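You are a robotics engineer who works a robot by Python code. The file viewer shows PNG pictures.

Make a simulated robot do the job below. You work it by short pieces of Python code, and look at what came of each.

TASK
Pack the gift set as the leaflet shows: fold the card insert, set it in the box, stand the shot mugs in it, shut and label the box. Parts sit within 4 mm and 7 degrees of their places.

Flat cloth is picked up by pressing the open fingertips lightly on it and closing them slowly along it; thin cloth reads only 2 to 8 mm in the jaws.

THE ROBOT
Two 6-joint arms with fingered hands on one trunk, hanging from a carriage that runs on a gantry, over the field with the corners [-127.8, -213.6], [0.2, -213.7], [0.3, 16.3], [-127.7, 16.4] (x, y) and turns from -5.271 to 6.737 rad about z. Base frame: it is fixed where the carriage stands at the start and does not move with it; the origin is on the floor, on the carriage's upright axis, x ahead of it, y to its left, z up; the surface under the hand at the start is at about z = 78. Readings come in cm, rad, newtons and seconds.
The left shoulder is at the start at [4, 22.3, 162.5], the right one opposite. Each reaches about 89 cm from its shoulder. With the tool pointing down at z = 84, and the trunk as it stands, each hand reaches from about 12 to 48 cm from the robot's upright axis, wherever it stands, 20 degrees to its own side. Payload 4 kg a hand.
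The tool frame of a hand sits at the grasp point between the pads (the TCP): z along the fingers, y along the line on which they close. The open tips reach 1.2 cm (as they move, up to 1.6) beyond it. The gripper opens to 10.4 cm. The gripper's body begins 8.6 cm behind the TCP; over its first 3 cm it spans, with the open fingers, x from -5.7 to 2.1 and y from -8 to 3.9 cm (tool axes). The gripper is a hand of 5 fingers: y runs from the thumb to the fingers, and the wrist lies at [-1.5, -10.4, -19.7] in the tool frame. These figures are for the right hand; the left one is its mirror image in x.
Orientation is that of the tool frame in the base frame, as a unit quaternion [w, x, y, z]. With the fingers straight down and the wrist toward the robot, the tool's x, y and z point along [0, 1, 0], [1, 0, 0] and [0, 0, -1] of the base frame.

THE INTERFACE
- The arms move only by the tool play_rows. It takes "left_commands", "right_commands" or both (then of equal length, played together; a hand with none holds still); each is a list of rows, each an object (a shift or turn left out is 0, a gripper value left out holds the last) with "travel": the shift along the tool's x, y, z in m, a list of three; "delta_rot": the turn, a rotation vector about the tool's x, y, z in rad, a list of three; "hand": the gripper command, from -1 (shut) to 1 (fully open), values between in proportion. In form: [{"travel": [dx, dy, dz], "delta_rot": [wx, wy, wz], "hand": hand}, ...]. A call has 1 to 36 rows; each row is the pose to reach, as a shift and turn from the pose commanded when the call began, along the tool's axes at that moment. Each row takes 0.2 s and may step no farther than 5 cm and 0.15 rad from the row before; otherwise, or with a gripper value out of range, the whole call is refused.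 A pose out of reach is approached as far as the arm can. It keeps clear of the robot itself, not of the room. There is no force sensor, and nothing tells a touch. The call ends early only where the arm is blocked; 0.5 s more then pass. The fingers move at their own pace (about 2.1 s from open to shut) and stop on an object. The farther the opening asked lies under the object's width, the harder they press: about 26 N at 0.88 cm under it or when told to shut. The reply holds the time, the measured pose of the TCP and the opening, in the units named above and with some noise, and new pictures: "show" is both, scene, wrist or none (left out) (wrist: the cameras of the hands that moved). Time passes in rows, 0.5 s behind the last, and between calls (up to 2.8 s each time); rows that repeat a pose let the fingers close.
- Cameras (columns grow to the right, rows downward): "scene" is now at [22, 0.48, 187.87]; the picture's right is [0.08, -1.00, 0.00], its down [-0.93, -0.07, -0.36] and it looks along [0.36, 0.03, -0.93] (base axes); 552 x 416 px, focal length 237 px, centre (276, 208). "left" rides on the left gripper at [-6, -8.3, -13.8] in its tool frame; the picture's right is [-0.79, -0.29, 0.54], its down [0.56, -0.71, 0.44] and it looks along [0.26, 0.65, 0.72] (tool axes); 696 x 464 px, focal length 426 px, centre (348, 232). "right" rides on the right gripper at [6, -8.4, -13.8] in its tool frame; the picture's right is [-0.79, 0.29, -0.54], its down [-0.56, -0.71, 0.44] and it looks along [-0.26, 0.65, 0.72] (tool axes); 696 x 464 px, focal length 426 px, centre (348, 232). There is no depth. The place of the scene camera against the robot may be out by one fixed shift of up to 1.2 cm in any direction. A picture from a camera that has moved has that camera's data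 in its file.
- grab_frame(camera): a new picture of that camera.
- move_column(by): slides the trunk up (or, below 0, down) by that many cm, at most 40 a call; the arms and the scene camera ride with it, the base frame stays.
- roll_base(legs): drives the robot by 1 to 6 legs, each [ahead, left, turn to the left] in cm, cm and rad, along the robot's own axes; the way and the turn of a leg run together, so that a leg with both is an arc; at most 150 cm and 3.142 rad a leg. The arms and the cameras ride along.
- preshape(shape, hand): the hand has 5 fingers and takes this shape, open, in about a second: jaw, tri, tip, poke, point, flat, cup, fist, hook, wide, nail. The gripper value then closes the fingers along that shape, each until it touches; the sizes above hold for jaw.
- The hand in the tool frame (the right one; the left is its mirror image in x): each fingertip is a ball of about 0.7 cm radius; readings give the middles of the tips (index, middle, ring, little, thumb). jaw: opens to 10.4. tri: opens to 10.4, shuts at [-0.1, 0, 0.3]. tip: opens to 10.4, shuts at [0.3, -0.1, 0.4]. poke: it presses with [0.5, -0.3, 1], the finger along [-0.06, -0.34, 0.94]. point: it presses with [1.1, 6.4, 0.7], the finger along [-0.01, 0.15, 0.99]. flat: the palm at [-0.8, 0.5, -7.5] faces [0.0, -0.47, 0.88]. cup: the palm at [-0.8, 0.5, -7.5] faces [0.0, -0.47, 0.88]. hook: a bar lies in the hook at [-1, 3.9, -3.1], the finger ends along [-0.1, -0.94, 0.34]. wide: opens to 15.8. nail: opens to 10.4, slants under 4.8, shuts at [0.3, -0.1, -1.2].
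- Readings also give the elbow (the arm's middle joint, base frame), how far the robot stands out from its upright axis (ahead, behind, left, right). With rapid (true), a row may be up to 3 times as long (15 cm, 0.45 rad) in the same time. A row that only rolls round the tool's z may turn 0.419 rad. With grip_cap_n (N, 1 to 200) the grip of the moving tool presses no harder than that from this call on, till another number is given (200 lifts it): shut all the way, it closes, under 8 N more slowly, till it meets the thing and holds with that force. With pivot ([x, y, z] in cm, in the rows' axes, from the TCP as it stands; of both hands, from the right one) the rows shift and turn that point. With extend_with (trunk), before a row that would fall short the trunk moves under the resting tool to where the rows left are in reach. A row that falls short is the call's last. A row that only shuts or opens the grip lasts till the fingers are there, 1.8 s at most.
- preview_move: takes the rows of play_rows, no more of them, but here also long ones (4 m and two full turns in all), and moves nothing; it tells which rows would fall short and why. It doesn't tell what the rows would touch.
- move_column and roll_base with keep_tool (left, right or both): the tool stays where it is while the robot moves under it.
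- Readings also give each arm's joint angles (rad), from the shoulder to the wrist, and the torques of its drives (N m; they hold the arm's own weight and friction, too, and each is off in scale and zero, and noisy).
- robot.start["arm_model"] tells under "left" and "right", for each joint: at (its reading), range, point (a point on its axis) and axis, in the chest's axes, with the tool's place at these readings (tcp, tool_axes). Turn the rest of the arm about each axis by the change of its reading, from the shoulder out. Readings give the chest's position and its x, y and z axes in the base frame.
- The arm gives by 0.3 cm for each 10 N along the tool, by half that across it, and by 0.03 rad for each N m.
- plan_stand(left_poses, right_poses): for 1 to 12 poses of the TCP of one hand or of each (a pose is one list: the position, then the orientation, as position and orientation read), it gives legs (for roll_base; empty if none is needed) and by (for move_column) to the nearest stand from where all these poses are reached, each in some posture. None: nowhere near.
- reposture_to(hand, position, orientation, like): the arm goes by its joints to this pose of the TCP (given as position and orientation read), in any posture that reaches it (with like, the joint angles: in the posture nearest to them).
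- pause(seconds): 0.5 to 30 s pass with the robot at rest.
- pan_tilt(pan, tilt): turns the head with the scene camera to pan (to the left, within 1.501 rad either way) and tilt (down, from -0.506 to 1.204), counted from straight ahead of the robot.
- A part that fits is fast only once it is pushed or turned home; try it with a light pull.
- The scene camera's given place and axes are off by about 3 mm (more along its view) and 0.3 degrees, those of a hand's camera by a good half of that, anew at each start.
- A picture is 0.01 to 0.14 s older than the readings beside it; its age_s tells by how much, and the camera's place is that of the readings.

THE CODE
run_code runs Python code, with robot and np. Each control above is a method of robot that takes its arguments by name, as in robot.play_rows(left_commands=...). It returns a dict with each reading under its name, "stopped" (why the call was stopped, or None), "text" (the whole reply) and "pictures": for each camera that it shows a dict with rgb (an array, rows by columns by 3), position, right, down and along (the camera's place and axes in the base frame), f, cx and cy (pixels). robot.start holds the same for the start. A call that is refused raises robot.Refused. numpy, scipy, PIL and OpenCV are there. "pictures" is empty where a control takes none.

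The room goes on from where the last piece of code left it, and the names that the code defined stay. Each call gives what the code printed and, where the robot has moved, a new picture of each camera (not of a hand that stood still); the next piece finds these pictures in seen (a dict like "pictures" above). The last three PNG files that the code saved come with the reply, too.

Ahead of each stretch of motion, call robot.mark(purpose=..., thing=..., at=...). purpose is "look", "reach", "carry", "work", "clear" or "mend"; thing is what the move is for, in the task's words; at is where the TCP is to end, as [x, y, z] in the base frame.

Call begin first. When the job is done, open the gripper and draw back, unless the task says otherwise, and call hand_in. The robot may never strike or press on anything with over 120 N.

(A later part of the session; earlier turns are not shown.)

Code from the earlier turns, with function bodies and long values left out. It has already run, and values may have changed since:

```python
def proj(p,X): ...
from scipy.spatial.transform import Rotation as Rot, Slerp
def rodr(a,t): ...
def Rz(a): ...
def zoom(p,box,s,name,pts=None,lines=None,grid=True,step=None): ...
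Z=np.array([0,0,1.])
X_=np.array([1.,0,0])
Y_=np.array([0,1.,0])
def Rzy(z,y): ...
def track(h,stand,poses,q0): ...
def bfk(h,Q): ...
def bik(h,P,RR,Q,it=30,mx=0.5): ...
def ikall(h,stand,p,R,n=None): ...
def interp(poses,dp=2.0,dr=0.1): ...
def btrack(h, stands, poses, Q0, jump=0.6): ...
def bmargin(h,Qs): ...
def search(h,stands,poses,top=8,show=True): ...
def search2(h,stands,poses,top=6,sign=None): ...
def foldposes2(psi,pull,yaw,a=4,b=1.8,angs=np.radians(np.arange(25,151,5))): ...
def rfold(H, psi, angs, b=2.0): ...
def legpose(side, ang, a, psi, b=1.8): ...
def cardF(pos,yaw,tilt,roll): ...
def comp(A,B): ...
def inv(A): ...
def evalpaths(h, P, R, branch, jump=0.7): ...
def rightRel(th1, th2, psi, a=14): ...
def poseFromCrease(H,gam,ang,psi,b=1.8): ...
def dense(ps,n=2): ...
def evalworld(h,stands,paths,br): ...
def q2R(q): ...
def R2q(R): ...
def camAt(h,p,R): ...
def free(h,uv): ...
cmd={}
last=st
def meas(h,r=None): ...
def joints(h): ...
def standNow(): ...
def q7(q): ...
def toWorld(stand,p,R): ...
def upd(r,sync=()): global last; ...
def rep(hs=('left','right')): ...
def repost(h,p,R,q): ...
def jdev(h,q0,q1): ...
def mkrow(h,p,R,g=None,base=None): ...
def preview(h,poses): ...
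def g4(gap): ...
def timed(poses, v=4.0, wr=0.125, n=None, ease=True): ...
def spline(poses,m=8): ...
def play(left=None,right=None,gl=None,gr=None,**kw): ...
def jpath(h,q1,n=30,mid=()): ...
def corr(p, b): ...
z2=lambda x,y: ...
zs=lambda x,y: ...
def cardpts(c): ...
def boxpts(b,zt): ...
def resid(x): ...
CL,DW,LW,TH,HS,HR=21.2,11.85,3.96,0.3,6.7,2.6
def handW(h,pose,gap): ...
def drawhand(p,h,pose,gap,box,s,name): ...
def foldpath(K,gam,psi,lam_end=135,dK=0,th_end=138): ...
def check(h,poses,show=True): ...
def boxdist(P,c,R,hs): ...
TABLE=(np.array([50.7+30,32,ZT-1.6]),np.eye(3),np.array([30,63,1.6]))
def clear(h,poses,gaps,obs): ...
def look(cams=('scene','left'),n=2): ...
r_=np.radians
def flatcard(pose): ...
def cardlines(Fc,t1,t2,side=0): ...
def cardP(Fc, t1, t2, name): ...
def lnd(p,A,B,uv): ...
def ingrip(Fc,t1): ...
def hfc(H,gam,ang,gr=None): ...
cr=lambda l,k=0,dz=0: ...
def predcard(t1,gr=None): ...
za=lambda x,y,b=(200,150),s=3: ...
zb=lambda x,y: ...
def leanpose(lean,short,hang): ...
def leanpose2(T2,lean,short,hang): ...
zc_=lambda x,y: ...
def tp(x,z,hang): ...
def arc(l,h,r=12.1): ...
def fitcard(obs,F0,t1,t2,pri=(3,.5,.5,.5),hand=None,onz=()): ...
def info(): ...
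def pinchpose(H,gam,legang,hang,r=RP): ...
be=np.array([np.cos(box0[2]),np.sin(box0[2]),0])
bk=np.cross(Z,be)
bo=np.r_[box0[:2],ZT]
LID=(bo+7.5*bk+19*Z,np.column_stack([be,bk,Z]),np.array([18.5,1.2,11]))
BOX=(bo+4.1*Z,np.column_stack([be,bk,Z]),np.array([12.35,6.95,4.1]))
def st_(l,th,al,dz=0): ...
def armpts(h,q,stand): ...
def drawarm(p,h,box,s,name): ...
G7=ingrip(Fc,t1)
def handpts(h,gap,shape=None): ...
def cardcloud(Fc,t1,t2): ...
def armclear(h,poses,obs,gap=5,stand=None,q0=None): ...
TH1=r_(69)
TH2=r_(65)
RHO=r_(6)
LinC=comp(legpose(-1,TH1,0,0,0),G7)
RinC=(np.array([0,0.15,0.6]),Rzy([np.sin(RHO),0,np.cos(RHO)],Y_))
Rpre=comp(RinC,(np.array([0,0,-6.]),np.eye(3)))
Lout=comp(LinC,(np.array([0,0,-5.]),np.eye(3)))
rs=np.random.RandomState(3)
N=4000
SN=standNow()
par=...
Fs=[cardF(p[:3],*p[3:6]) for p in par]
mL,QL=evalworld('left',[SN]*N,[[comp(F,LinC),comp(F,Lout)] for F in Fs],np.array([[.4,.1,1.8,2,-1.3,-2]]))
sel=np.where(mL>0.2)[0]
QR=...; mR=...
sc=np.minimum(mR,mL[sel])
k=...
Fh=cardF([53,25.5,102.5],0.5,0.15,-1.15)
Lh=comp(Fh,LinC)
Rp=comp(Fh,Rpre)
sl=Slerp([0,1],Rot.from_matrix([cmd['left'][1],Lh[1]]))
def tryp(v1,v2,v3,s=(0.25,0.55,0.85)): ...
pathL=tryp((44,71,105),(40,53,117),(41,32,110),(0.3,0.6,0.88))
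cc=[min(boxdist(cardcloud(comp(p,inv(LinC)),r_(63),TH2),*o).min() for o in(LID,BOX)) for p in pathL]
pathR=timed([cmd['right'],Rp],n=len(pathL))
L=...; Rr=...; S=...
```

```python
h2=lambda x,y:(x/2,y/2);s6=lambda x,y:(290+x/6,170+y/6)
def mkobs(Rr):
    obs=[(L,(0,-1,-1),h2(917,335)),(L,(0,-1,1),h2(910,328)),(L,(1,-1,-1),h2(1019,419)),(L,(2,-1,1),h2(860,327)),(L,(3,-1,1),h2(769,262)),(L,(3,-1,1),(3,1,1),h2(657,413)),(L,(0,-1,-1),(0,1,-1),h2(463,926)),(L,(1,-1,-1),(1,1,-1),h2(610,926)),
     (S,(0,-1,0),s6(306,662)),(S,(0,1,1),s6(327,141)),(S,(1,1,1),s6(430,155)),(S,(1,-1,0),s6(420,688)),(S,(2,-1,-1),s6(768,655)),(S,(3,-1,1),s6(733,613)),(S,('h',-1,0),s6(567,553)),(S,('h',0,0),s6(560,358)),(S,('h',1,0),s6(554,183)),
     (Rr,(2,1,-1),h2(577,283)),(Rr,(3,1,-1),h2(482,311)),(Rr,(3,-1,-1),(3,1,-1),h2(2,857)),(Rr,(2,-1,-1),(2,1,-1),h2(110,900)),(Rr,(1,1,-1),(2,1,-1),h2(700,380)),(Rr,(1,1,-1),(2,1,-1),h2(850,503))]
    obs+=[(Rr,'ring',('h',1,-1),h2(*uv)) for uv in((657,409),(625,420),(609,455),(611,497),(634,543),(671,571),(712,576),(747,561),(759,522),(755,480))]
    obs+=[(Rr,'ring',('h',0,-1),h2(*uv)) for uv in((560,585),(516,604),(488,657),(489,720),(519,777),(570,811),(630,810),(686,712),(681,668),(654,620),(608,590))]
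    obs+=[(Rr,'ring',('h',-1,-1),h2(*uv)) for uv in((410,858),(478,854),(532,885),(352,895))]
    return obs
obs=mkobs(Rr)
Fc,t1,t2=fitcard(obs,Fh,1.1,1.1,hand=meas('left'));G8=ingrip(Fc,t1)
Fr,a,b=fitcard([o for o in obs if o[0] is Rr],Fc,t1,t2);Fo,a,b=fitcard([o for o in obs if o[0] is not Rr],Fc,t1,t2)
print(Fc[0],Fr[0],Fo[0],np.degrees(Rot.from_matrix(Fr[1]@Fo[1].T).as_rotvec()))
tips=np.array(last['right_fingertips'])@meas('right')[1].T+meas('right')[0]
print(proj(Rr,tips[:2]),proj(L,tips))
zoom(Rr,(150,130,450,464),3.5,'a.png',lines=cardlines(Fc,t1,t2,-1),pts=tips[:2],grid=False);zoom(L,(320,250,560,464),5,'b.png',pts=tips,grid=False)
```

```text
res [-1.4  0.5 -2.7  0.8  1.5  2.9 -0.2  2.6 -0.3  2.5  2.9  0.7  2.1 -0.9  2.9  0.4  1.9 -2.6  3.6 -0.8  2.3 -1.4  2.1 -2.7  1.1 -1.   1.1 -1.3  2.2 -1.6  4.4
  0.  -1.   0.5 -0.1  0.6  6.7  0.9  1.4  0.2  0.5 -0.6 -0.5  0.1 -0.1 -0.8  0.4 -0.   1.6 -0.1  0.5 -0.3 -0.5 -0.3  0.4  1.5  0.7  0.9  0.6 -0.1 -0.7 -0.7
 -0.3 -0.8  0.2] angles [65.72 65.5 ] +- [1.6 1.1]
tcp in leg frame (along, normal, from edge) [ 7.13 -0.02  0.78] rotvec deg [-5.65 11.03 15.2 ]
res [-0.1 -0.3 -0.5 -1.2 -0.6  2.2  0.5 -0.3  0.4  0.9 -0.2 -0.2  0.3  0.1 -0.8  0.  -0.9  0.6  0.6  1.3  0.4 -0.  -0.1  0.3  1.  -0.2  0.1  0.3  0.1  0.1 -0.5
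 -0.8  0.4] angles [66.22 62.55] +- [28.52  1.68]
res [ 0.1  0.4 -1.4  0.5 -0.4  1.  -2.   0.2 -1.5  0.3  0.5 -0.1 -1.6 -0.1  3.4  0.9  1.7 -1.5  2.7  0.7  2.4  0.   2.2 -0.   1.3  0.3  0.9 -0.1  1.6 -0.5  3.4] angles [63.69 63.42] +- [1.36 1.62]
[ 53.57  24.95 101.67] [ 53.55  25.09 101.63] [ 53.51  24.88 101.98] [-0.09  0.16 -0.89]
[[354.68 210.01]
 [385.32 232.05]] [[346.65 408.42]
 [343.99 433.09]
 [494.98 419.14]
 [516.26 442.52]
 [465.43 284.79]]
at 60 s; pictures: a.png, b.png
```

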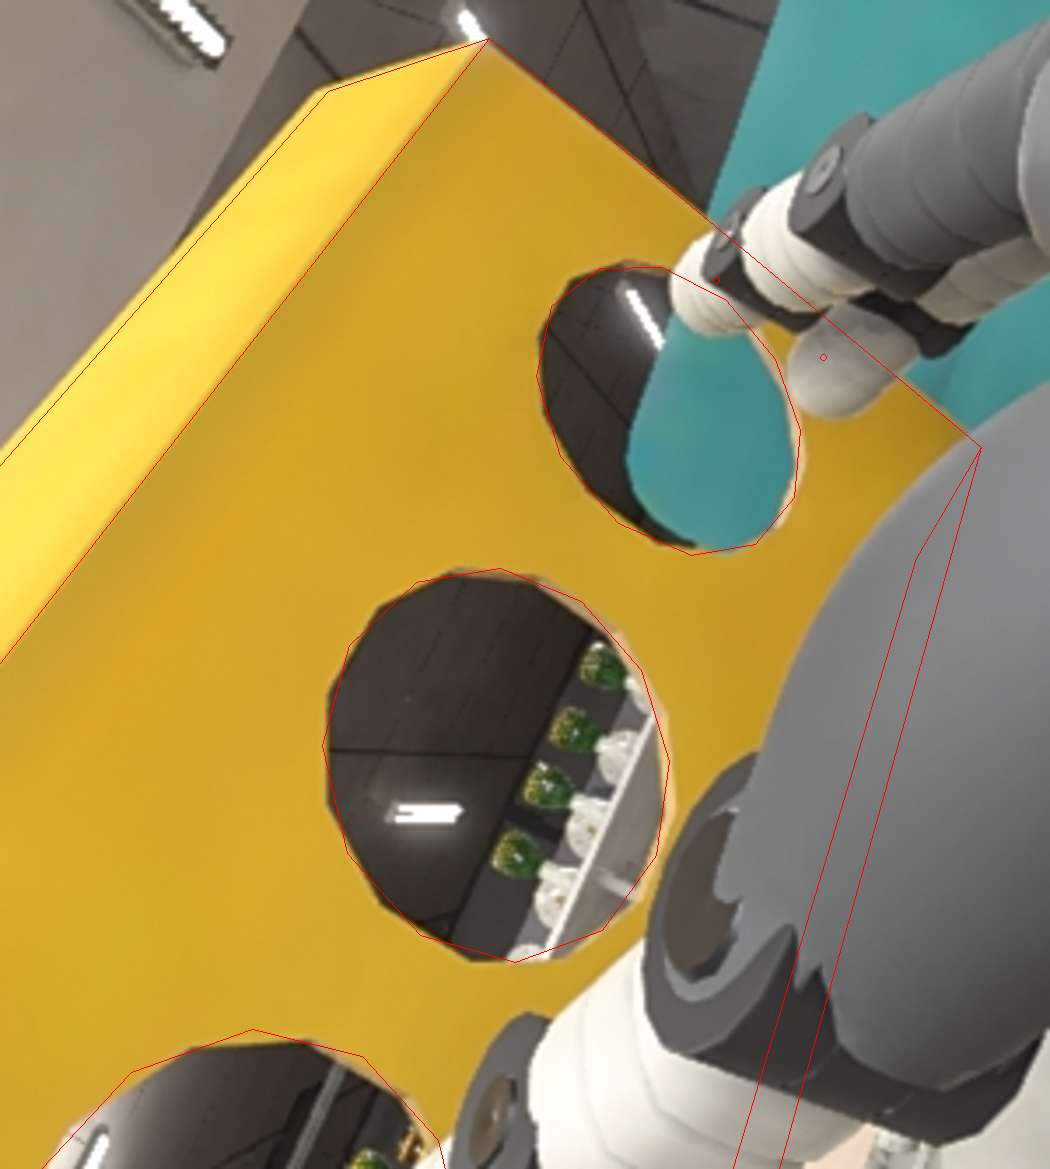

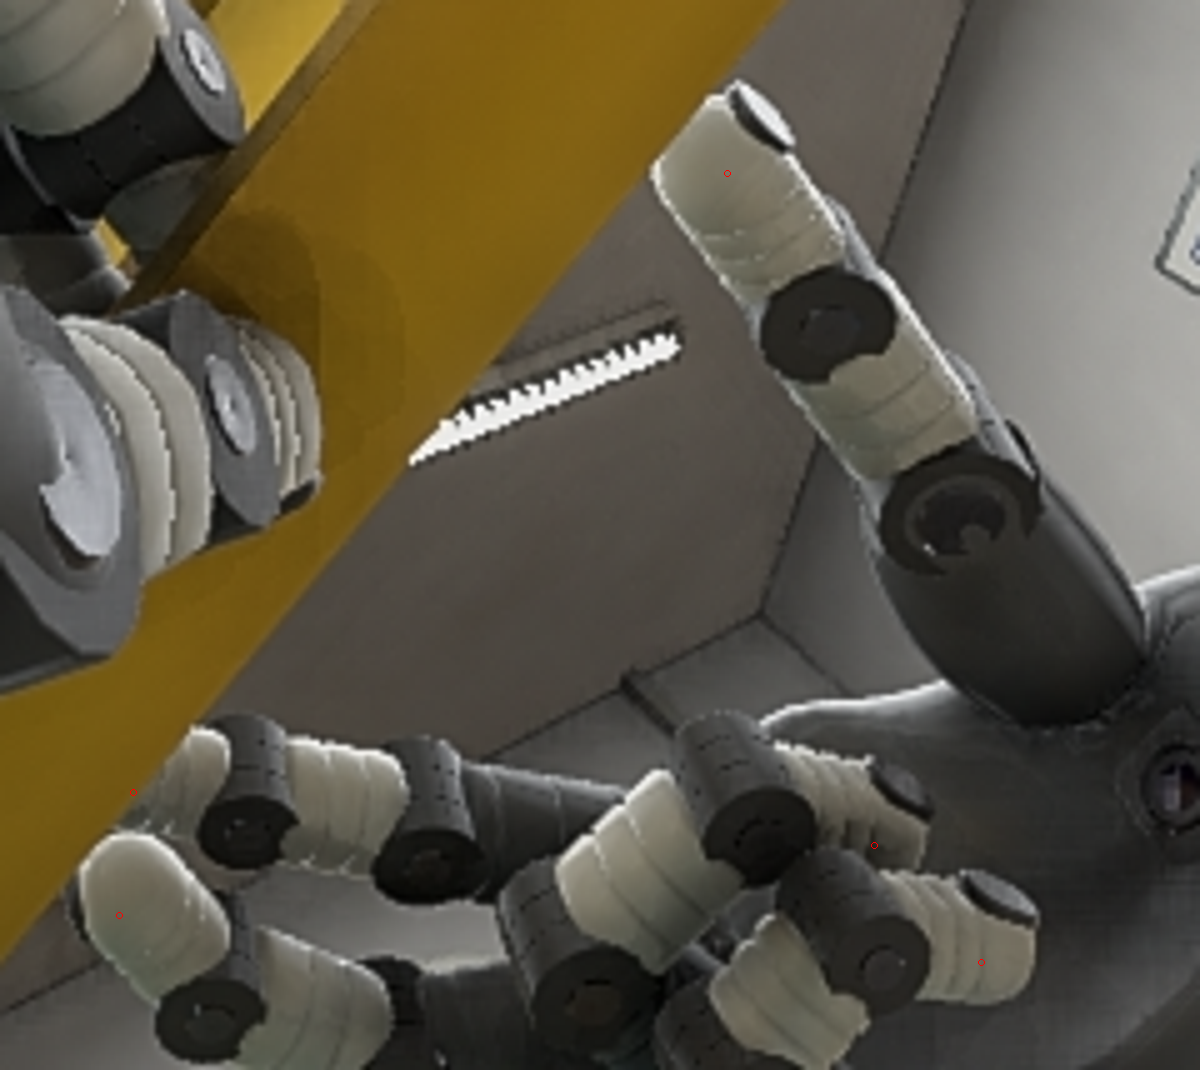

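```python
Fg=((Fc[0]+Fr[0])/2,Fc[1])
RinC=(np.array([0.0,0.0,0.6]),Rzy([np.sin(RHO),0,np.cos(RHO)],Y_))
Rg=comp(Fg,RinC);Rm=(Rg[0]-2.4*Fg[1][:,2],Rg[1])
path=timed([cmd['right'],Rm],v=1.3,wr=0.05,ease=False)+timed([Rm,Rg],v=0.7,ease=False)
if check('right',path):
    robot.mark(purpose='reach',thing='card insert',at=Rg[0].tolist())
    play(right=path);rep()
    S,L,Rr=look(('scene','left','right'),2)
    zoom(Rr,(100,50,550,464),3,'a.png',lines=cardlines(Fg,t1,t2,-1),grid=False);zoom(L,(250,100,560,464),3,'b.png',lines=cardlines(Fg,t1,t2,-1),grid=False);zoom(S,(320,170,450,300),8,'c.png',lines=cardlines(Fg,t1,t2),grid=False)
```

```text
right rows 7 fail -1 margin 0.45 maxstep 0.03 qend [ 0.31  0.05  1.61  2.1  -1.02  0.42]
t 61.6 stand [ -0.14  16.2    0.26 116.96]
left [47.91 28.93 96.69] z [ 0.65 -0.76  0.01] y [-0.3  -0.23  0.93] gap 0.01 q [ 0.21  0.02  1.73  2.13 -1.23 -1.83] err [-0.03 -0.06 -0.07] [-0.0, -0.002, -0.001]
right [ 53.18  25.41 101.98] z [-0.46  0.65  0.61] y [0.86 0.5  0.11] gap 10.37 q [ 0.31  0.05  1.61  2.11 -1.02  0.41] err [-0.09 -0.03  0.02] [0.001, -0.0, 0.002]
at 62 s; pictures: scene, right, a.png, b.png, c.png
```

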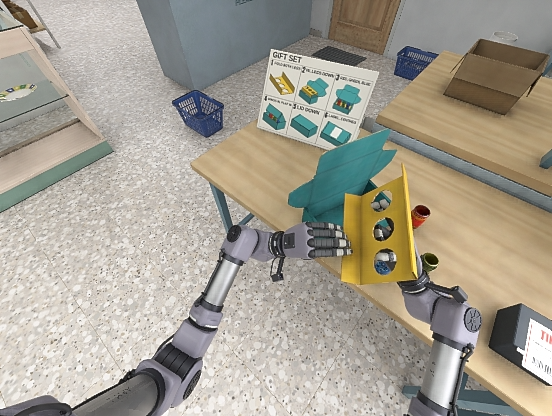

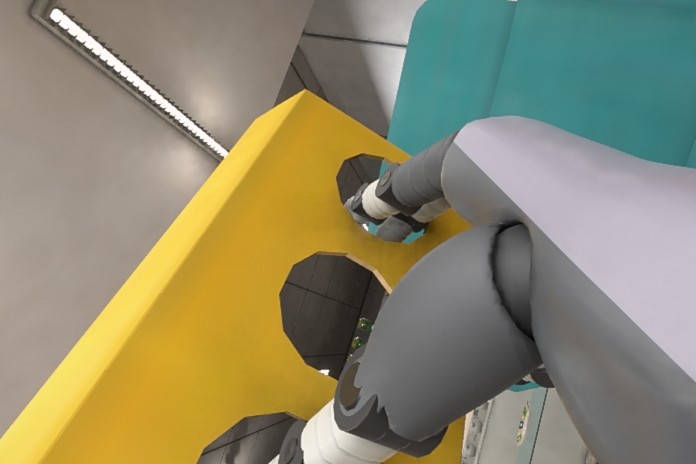

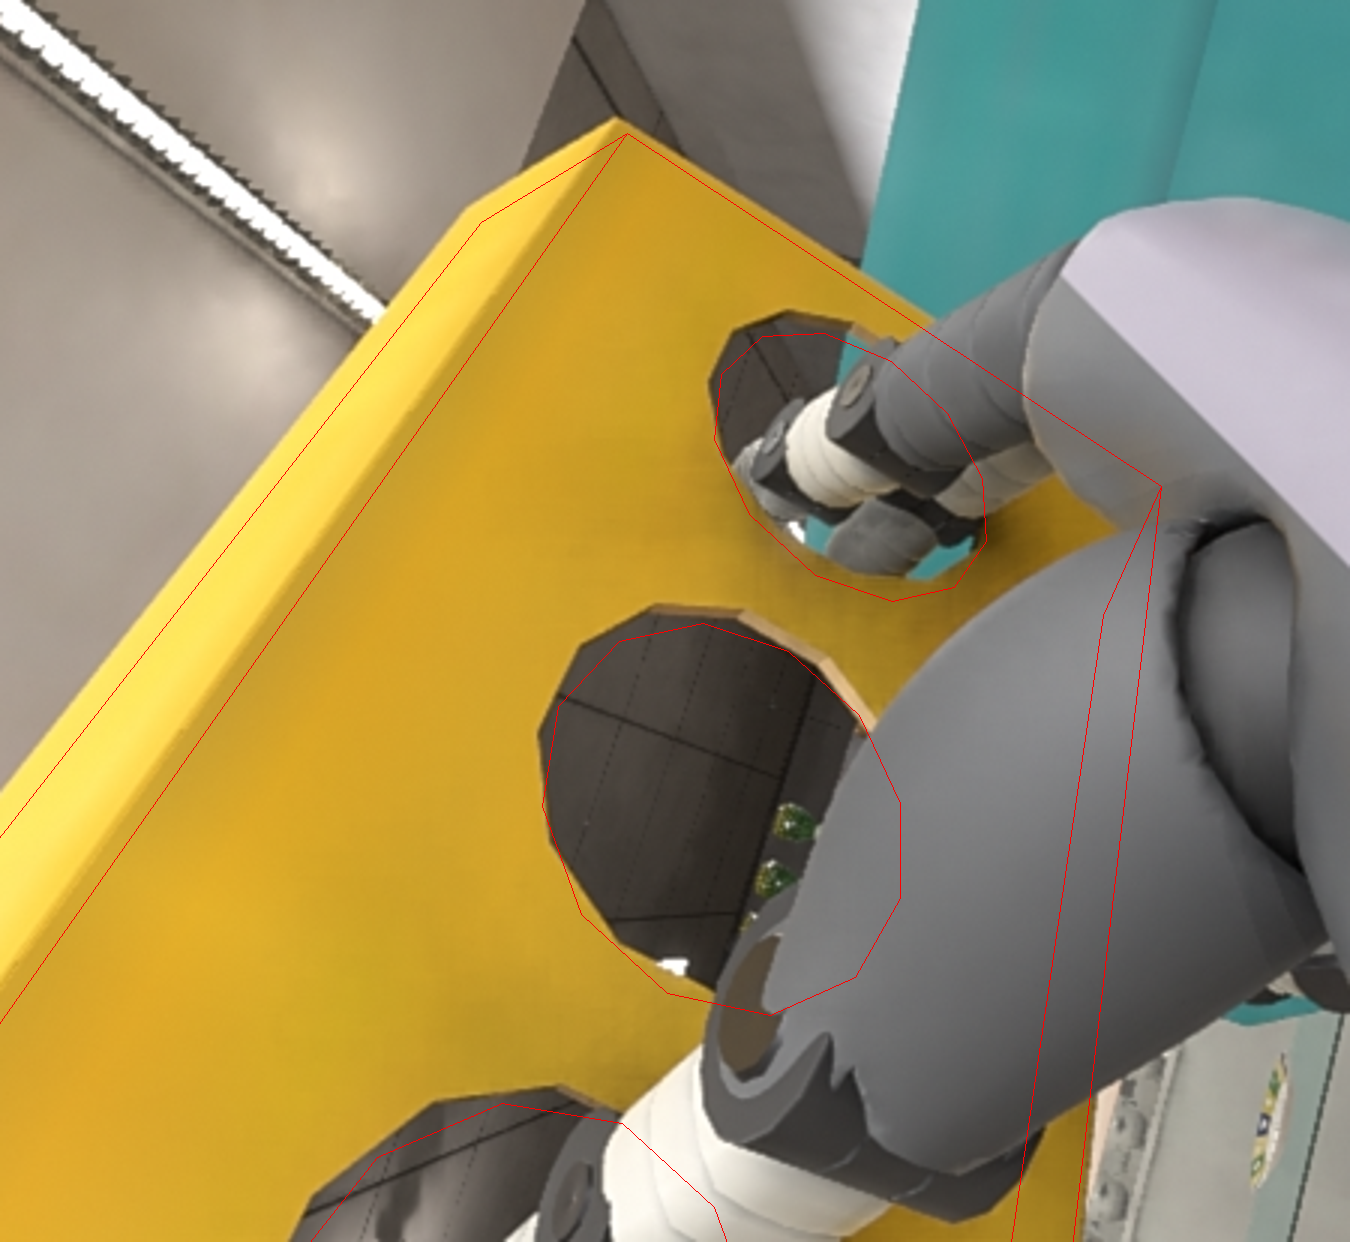

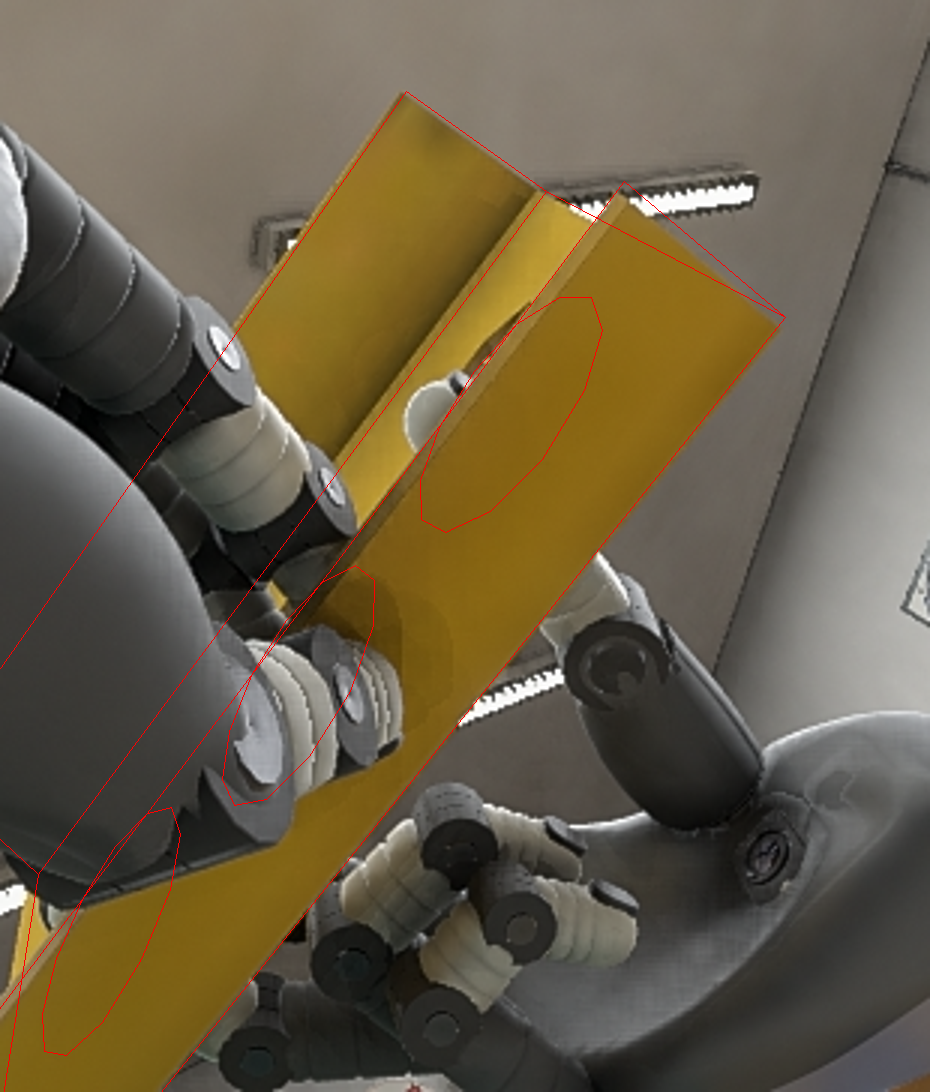

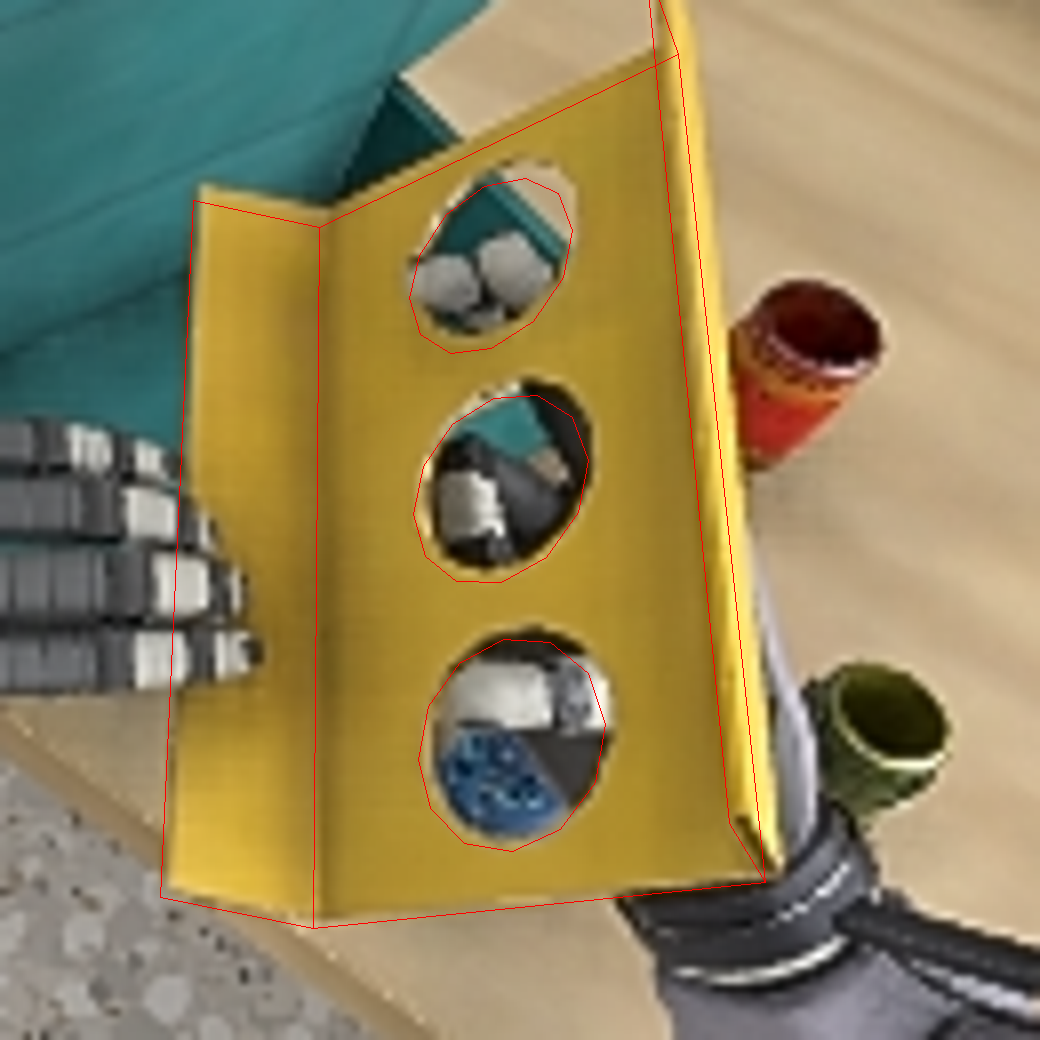

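```python
r3=lambda x,y:(100+x/3,50+y/3)
obs=[(Rr,(2,1,-1),r3(617,115)),(Rr,(3,1,-1),r3(466,209)),(Rr,(3,-1,-1),(3,1,-1),r3(2,790)),(Rr,(2,-1,-1),(2,1,-1),r3(2,975)),(Rr,(1,1,-1),(2,1,-1),r3(930,321)),(Rr,(1,-1,-1),(1,1,-1),r3(1088,1200))]
obs+=[(Rr,'ring',('h',1,-1),r3(*uv)) for uv in((788,310),(734,330),(707,383),(714,442),(797,546),(860,575),(927,580))]
obs+=[(Rr,'ring',('h',0,-1),r3(*uv)) for uv in((653,604),(582,643),(537,735),(550,843),(618,940),(742,610),(825,652))]
obs+=[(Rr,'ring',('h',-1,-1),r3(*uv)) for uv in((435,1101),(556,1084),(312,1195))]
Fr,a,b=fitcard(obs,Fg,t1,t2,pri=(3,.5,.05,.1))
def inR(F): 
    H=comp(inv(F),meas('right'));print('right tcp in card frame (w,u,n)',H[0],'rot deg',np.degrees(Rot.from_matrix(H[1]).as_rotvec()));return H
H=inR(Fr)
```

```text
res [-0.5  0.1 -0.1 -0.4 -0.2  0.3 -0.4 -0.   0.3  0.1  0.   0.3  0.1 -0.4 -0.2  0.2  0.2  0.2  0.2  0.  -0.1  0.5 -0.2 -0.5  0.2] angles [65.73 65.01] +- [2.86 1.23]
right tcp in card frame (w,u,n) [-0.15 -0.2   0.88] rot deg [-0.27  6.5   0.41]
at 62 s; pictures: none, as the robot has not moved
```

```python
Rg2=(cmd['right'][0]+0.3*Fr[1][:,1]+0.08*Fr[1][:,0],cmd['right'][1])
play(right=[Rg2,Rg2,Rg2],gr=[g4(9.6),g4(7.5),g4(7.4)],grip_cap_n=12);rep();print(last['right_fingertips'])
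S,L,Rr=look(('scene','left','right'),2)
zoom(Rr,(100,50,550,464),3,'a.png',lines=cardlines(Fr,t1,t2,-1),grid=False);zoom(S,(320,170,450,300),8,'c.png',grid=False)
```

```text
t 63.0 stand [ -0.14  16.18   0.26 116.96]
left [47.93 28.9  96.68] z [ 0.65 -0.76  0.01] y [-0.3  -0.23  0.93] gap 0.13 q [ 0.21  0.02  1.73  2.13 -1.23 -1.83] err [-0.01 -0.09 -0.08] [-0.0, -0.002, -0.001]
right [ 53.49  25.39 102.12] z [-0.45  0.65  0.61] y [0.86 0.5  0.11] gap 8.65 q [ 0.32  0.05  1.6   2.11 -1.02  0.41] err [-0.05 -0.16  0.05] [0.003, -0.0, -0.003]
[[0.98, 4.94, 0.57], [-1.07, 4.41, 0.3], [-2.62, -0.77, -6.09], [-4.13, -0.97, -6.56], [-0.05, -4.74, 0.32]]
at 63 s; pictures: scene, right, a.png, c.png
```

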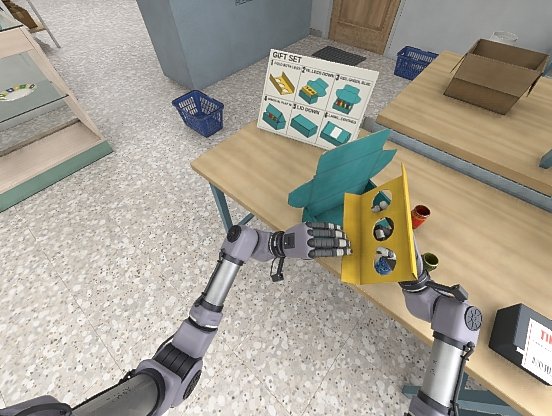

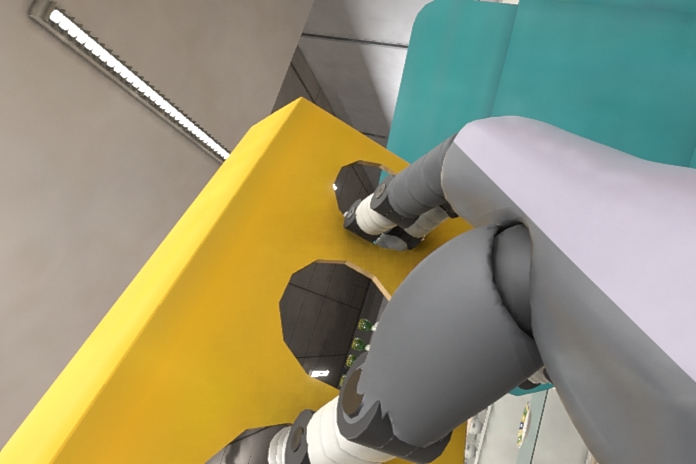

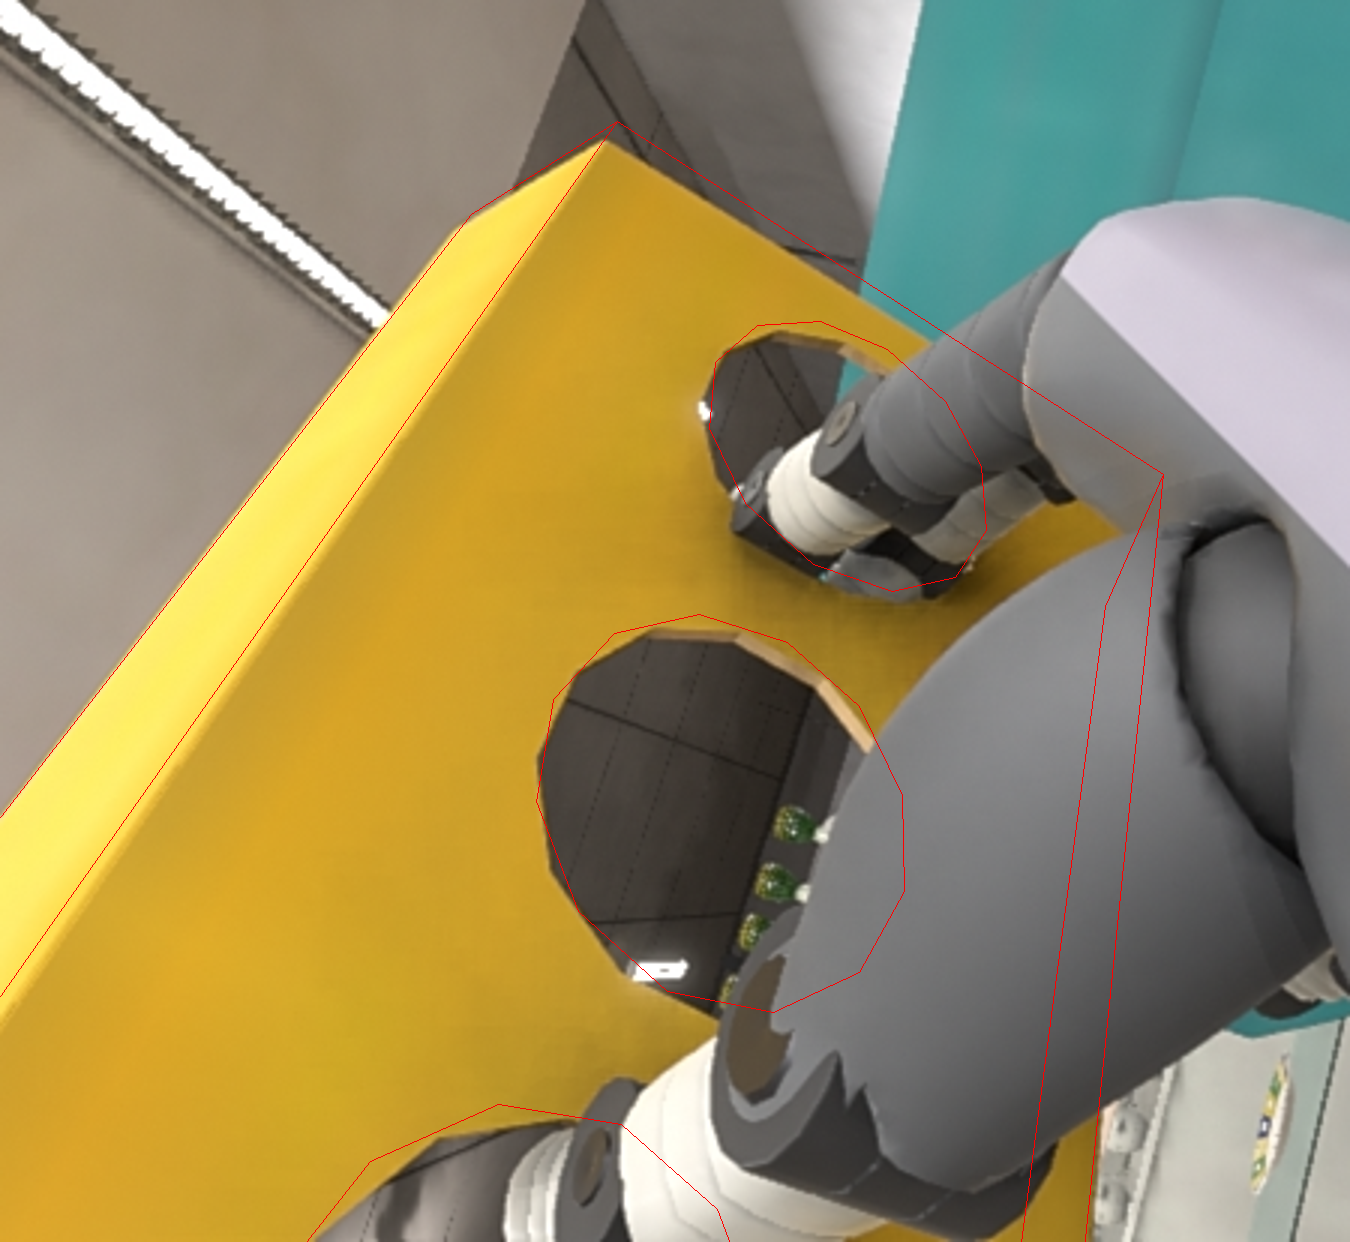

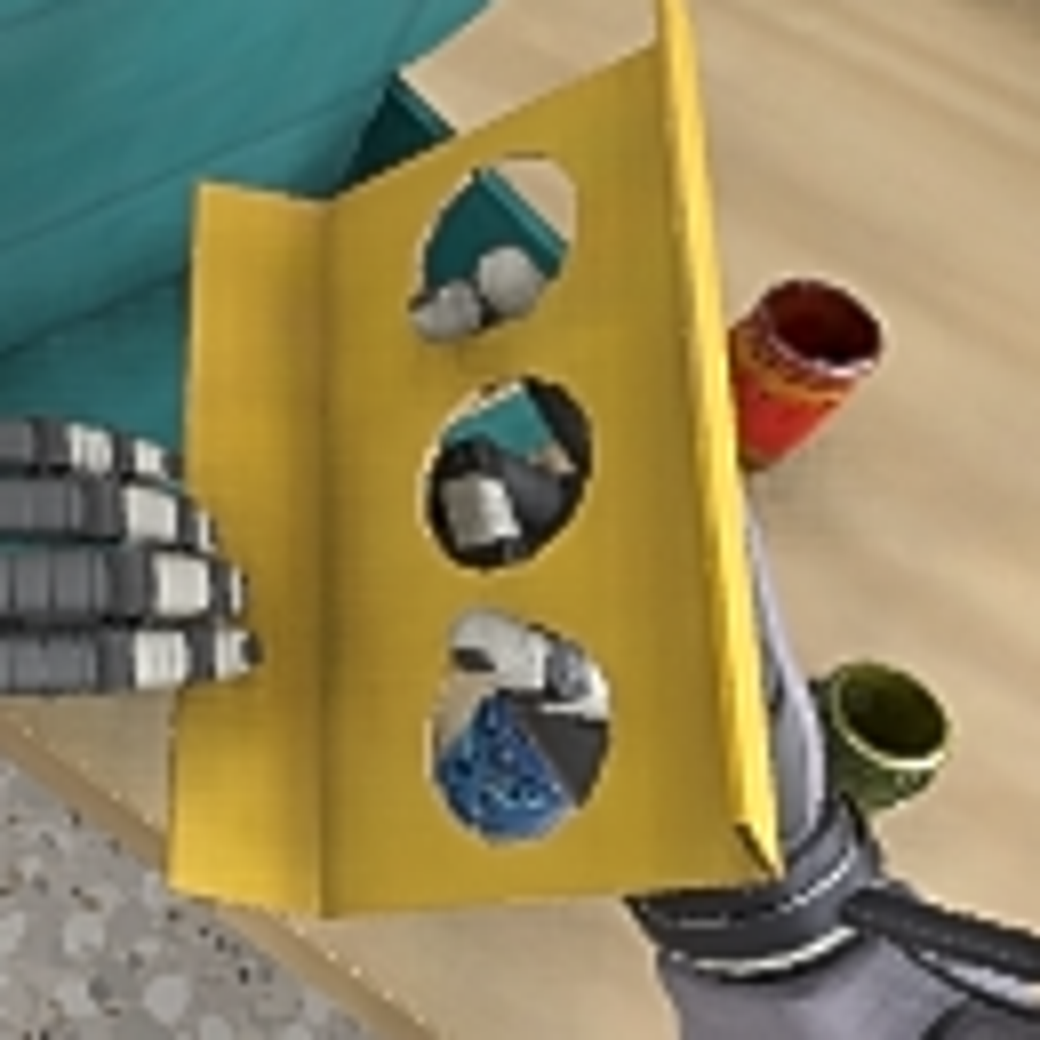

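```python
def Fbox(cx,cz,tau,ca=0,o=None,e=None):
    # insert frame in the box: cx toward the back, cz height of deck centre over the table, tau roll (front side low)
    o=bo if o is None else o;e=be if e is None else e;k=np.cross(Z,e)
    return o+ca*e+cx*k+cz*Z,rodr(e,r_(tau))@np.column_stack([k,e,-Z])
RinC=(np.array([0,0.15,0.9]),Rzy([np.sin(RHO),0,np.cos(RHO)],Y_))
ps=[comp(Fbox(*a),RinC) for a in((-2,19,28),(-1.3,12,26),(-.6,9.5,14),(0,7,3),(0,4.4,0))]
ps=interp(ps+[(ps[-1][0]+[0,0,10]-3*bk,ps[-1][1])],2,0.1)
print(ps[0][1][:,2])
stands=[(x,y,hd,z) for x in(0,) for y in(16.2,8) for hd in(0.45,0.55,0.65,0.75,0.85) for z in(117,124,131)]
r=search2('right',stands,ps,12,-1)
```

```text
[ 0.21  0.52 -0.83]
[  0.    16.2    0.85 131.  ] fail -1 / 18 m 0.43 [ 0.2   0.14  1.84 -0.33 -1.32  1.43] [ 0.38  0.06  1.54 -0.52 -1.58  1.17]
[  0.     8.     0.85 131.  ] fail -1 / 18 m 0.33 [ 0.37 -0.03  1.6  -0.5  -1.25  1.42] [ 0.55 -0.07  1.25 -0.64 -1.5   1.25]
[  0.    16.2    0.75 131.  ] fail -1 / 18 m 0.33 [ 0.28 -0.01  1.74 -0.4  -1.27  1.31] [ 0.45 -0.07  1.42 -0.61 -1.51  1.12]
[  0.     8.     0.85 124.  ] fail -1 / 18 m 0.32 [ 0.46 -0.04  1.71 -0.48 -1.43  1.33] [ 0.63 -0.07  1.37 -0.65 -1.66  1.14]
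[  0.    16.2    0.75 124.  ] fail -1 / 18 m 0.32 [ 0.39 -0.01  1.85 -0.38 -1.46  1.23] [ 0.54 -0.08  1.53 -0.62 -1.67  1.02]
[  0.    16.2    0.85 124.  ] fail -1 / 18 m 0.26 [ 0.3   0.16  1.95 -0.29 -1.53  1.36] [ 0.47  0.06  1.64 -0.52 -1.75  1.07]
[  0.     8.     0.75 131.  ] fail -1 / 18 m 0.23 [ 0.43 -0.16  1.5  -0.56 -1.18  1.37] [ 0.62 -0.18  1.12 -0.72 -1.43  1.24]
[  0.    16.2    0.65 131.  ] fail -1 / 18 m 0.22 [ 0.35 -0.14  1.64 -0.46 -1.2   1.23] [ 0.52 -0.18  1.31 -0.69 -1.43  1.1 ]
[  0.     8.     0.85 117.  ] fail -1 / 18 m 0.21 [ 0.59 -0.04  1.77 -0.48 -1.6   1.25] [ 0.73 -0.08  1.43 -0.66 -1.79  1.05]
[  0.     8.     0.75 124.  ] fail -1 / 18 m 0.21 [ 0.52 -0.17  1.6  -0.55 -1.36  1.27] [ 0.69 -0.19  1.24 -0.72 -1.58  1.14]
[  0.    16.2    0.65 124.  ] fail -1 / 18 m 0.20 [ 0.45 -0.16  1.75 -0.46 -1.39  1.15] [ 0.59 -0.2   1.42 -0.69 -1.59  0.99]
[  0.     8.     0.75 117.  ] fail -1 / 18 m 0.20 [ 0.64 -0.18  1.66 -0.55 -1.52  1.2 ] [ 0.78 -0.2   1.31 -0.73 -1.71  1.04]
at 63 s; pictures: none, as the robot has not moved
```

```python
MUG=dict(red=np.array([80.63,18.63]),green=np.array([66.47,11.18]),blue=np.array([59.53,19.1]))
hs=np.radians(np.arange(-90,151,15));print('   '.join('%4d'%x for x in np.degrees(hs)))
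for stand in[(0,16.2,0.8,131),(0,16.2,0.6,128)]:
  for nm,xy in list(MUG.items())+[('h%d'%k,(bo+k*HS*be)[:2]) for k in(-1,0,1)]:
    m,Q=evalworld('right',[stand]*len(hs),[[(np.r_[xy,84.],Rzy(-Z,[np.cos(a),np.sin(a),0])),(np.r_[xy,94.],Rzy(-Z,[np.cos(a),np.sin(a),0]))] for a in hs],'neg')
    print('  '.join('%5.2f'%x for x in m),nm,stand[2:])
```

```text
-90    -75    -59    -45    -29    -14      0     14     29     45     59     75     90    105    119    135    150
-1.00  -1.00  -1.00   0.44   0.52   0.60   0.68   0.75   0.81   0.81   0.76   0.32  -1.00  -1.00  -1.00  -1.00  -1.00 red (0.8, 131)
-1.00  -1.00  -1.00   0.07   0.20   0.36   0.48   0.46  -1.00  -1.00  -1.00  -1.00   0.79   0.68   0.43   0.16  -1.00 green (0.8, 131)
-1.00  -1.00  -1.00   0.03   0.14   0.24   0.34   0.36   0.33   0.34   0.37   0.43   0.51   0.62   0.47   0.22  -1.00 blue (0.8, 131)
-1.00  -1.00   0.07   0.19   0.20   0.21   0.24   0.28   0.35   0.43   0.50   0.46   0.40   0.31   0.19   0.07  -1.00 h-1 (0.8, 131)
-1.00  -1.00   0.14   0.24   0.34   0.37   0.40   0.45   0.51   0.57   0.58   0.54   0.46   0.35   0.23  -1.00  -1.00 h0 (0.8, 131)
-1.00  -1.00  -1.00   0.34   0.43   0.49   0.53   0.57   0.63   0.67   0.65   0.60   0.51  -1.00  -1.00  -1.00  -1.00 h1 (0.8, 131)
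-1.00  -1.00  -1.00  -1.00   0.48   0.55   0.59   0.64   0.69   0.71   0.48  -1.00  -1.00  -1.00  -1.00  -1.00  -1.00 red (0.6, 128)
-1.00  -1.00   0.06   0.16   0.24   0.32   0.39   0.47   0.56   0.60   0.64   0.56   0.42   0.24   0.06  -1.00  -1.00 green (0.6, 128)
-1.00  -1.00   0.04   0.16   0.24   0.28   0.34   0.36   0.37   0.39   0.41   0.40   0.33   0.20   0.05  -1.00  -1.00 blue (0.6, 128)
-1.00  -1.00   0.02   0.00  -1.00  -1.00   0.01   0.04   0.09   0.16   0.23   0.30   0.31   0.23   0.14   0.07  -1.00 h-1 (0.6, 128)
-1.00  -1.00  -1.00   0.13   0.13   0.14   0.16   0.20   0.26   0.32   0.39   0.44   0.38   0.31  -1.00  -1.00  -1.00 h0 (0.6, 128)
-1.00  -1.00  -1.00  -1.00   0.25   0.27   0.30   0.34   0.39   0.45   0.49   0.53  -1.00  -1.00  -1.00  -1.00  -1.00 h1 (0.6, 128)
at 63 s; pictures: none, as the robot has not moved
```

```python
Lp,LR=cmd['left']
wp=[cmd['left'],(Lp-5*LR[:,2],LR),(Lp-10*LR[:,2]+[-4,1,0],LR)]
path=[cmd['left']]+timed(spline(wp),v=2.5)
if check('left',path):
    robot.mark(purpose='clear',thing='card insert',at=path[-1][0].tolist())
    play(left=path,gl=[g4(2.5),g4(3)]+[g4(4)]*(len(path)-2));rep();print(last['right_fingertips'])
    S,L,Rr=look(('scene','left','right'),2)
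    zoom(Rr,(100,50,550,464),3,'a.png',lines=cardlines(Fr,t1,t2,-1),grid=False)
```

```text
left rows 9 fail -1 margin 0.26 maxstep 0.08 qend [-0.01  0.47  1.9   2.6  -1.15 -1.98]
t 66.3 stand [ -0.14  16.18   0.26 116.96]
left [37.32 37.62 96.63] z [ 0.65 -0.76  0.01] y [-0.3  -0.23  0.93] gap 3.93 q [-0.01  0.46  1.9   2.6  -1.15 -1.98] err [-0.14  0.01 -0.  ] [-0.0, -0.002, -0.001]
right [ 53.5   25.38 102.1 ] z [-0.46  0.65  0.6 ] y [0.86 0.5  0.11] gap 8.58 q [ 0.32  0.05  1.6   2.11 -1.02  0.41] err [-0.04 -0.17  0.03] [0.001, -0.003, 0.002]
[[0.98, 4.94, 0.57], [-1.07, 4.41, 0.3], [-2.71, -0.42, -6.54], [-4.32, -0.67, -7.0], [-0.08, -4.7, 0.27]]
at 66 s; pictures: scene, left, a.png
```

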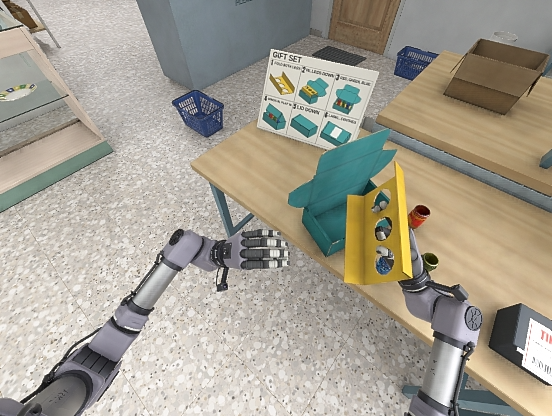

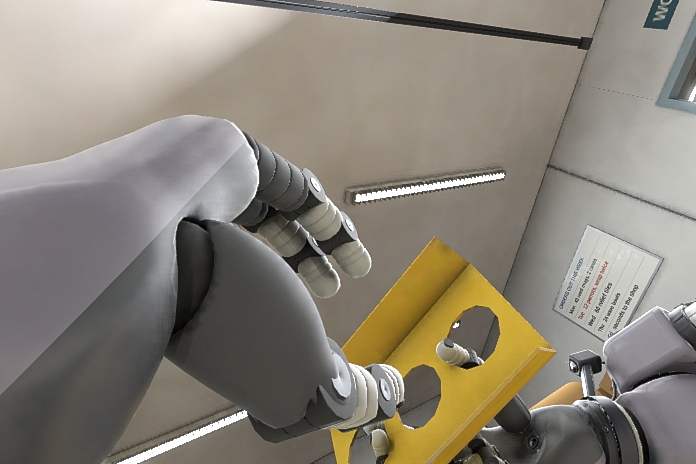

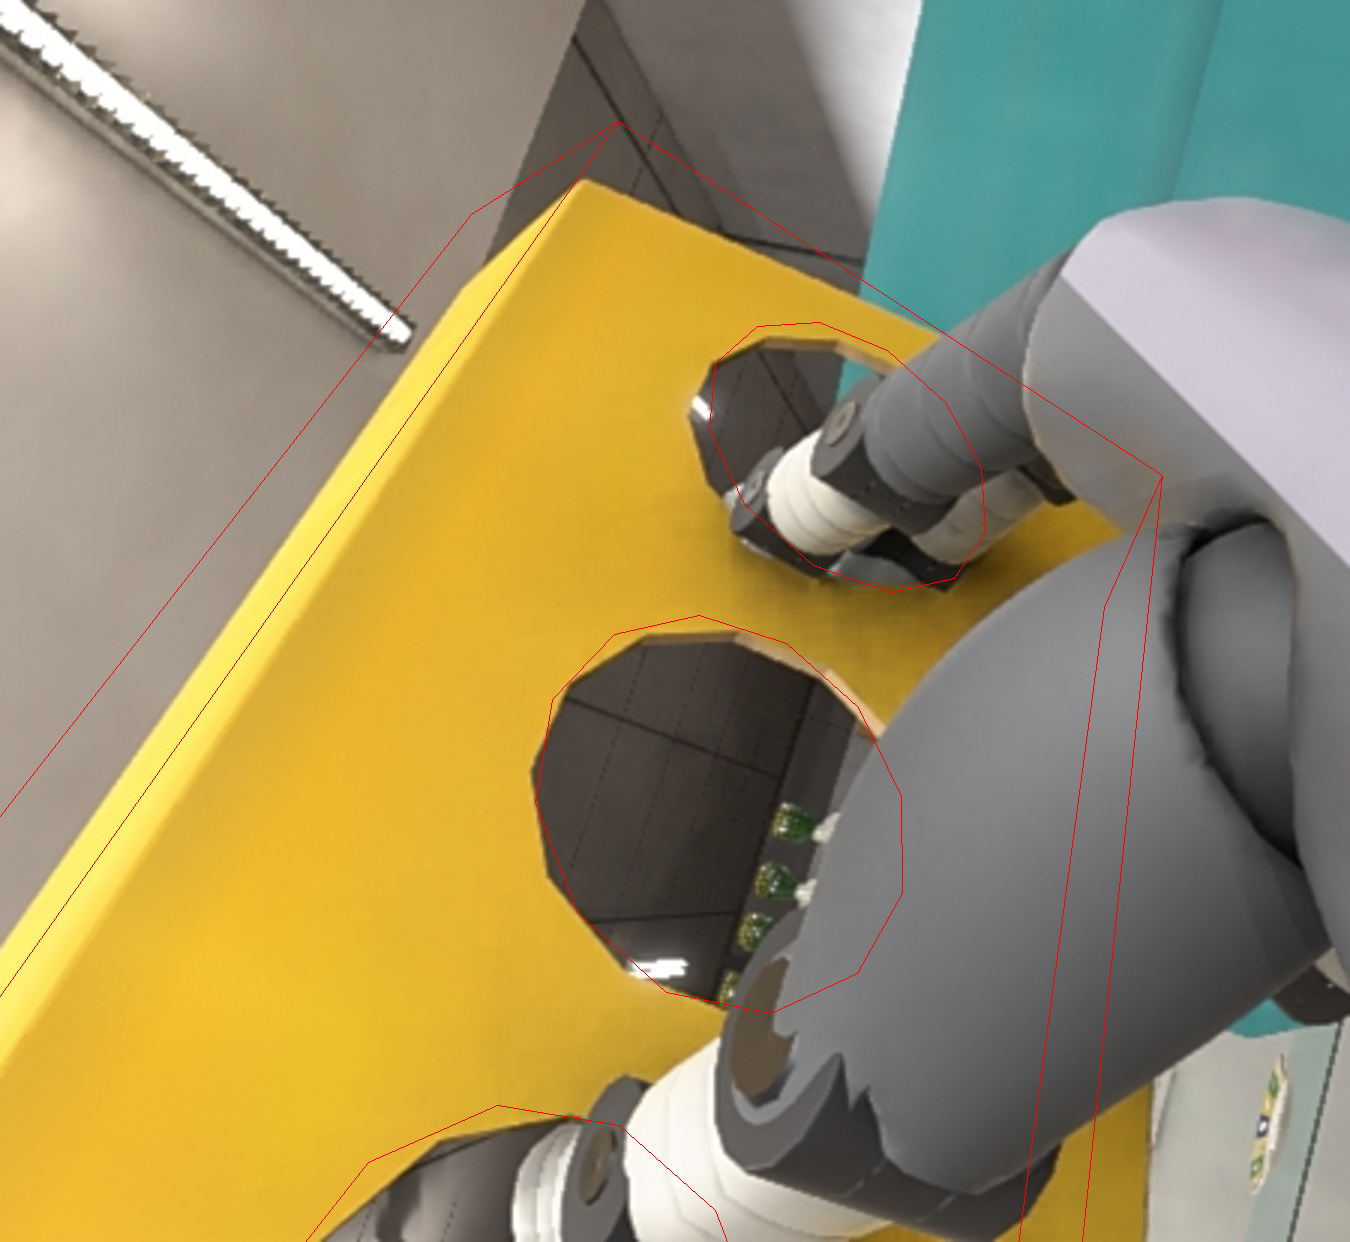

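```python
obs=[(Rr,(2,1,-1),r3(583,177)),(Rr,(3,1,-1),r3(462,289)),(Rr,(3,-1,-1),(3,1,-1),r3(2,942)),(Rr,(2,-1,-1),(2,1,-1),r3(2,1068)),(Rr,(1,1,-1),(2,1,-1),r3(936,331)),(Rr,(1,-1,-1),(1,1,-1),r3(1148,1200))]
obs+=[(Rr,'ring',('h',1,-1),r3(*uv)) for uv in((768,337),(716,361),(688,417),(700,478),(838,340))]
obs+=[(Rr,'ring',('h',0,-1),r3(*uv)) for uv in((645,635),(570,683),(531,772),(548,878),(625,968),(738,630),(828,670))]
obs+=[(Rr,'ring',('h',-1,-1),r3(*uv)) for uv in((440,1141),(570,1114),(322,1238))]
obs+=[(S,(3,1,0),(393.7,160.5)),(S,(0,-1,0),(345,283)),(S,(0,1,0),(347.3,195))]
Fr,a,b=fitcard(obs,Fr,t1,t2,pri=(3,.5,.2,.1));RinC=inR(Fr)
def cardnow(): return comp(meas('right'),inv(RinC))
SB=(0,16.2,0.8,131.)
mid=(np.array([60,17,107.]),Rz(0.0)@rodr(X_,r_(25))@Rzy(-Z,X_))
s131=(SN[0],SN[1],SN[2],131.)
start=(cmd['right'][0]+14*Z,cmd['right'][1])
path=timed([start,mid],wr=0.11);Qs,fail=btrack('right',[s131],path,[joints('right')],0.9);print(fail,bmargin('right',Qs)[:,0],Qs[-1,0],np.abs(np.diff(Qs[:,0],axis=0)).max())
for hd in(0.4,0.6,0.8):print(btrack('right',[(0,16.2,hd,131)],[mid],[Qs[-1,0]],2))
```

```text
res [-0.1  0.8 -0.1 -0.4 -0.3  0.5  0.5 -0.3  0.3  0.  -0.1  0.3  0.4  0.  -0.1 -0.1  0.1  0.1  0.  -0.3 -0.8 -0.8 -0.3  0.5  3.9 -1.2 -1.1  1.2  0.5] angles [72.24 63.18] +- [4.45 1.36]
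right tcp in card frame (w,u,n) [ 0.25 -0.02  0.56] rot deg [-0.9  16.97  1.5 ]
[-1] [0.46 0.49 0.51 0.53 0.55 0.56 0.56 0.56 0.55 0.53 0.5  0.47 0.42 0.37 0.31 0.25 0.19 0.15 0.13] [ 0.52 -0.28  1.92 -0.1  -1.7   0.4 ] 0.15338340819559404
(array([[[ 0.44, -0.05,  2.08,  0.03, -1.76,  0.57]]]), array([-1]))
(array([[[ 0.22,  0.44,  2.29,  0.32, -1.71,  1.  ]]]), array([-1]))
(array([[[-0.37,  1.45,  2.47,  0.57, -1.19,  1.94]]]), array([0]))
at 66 s; pictures: none, as the robot has not moved
```

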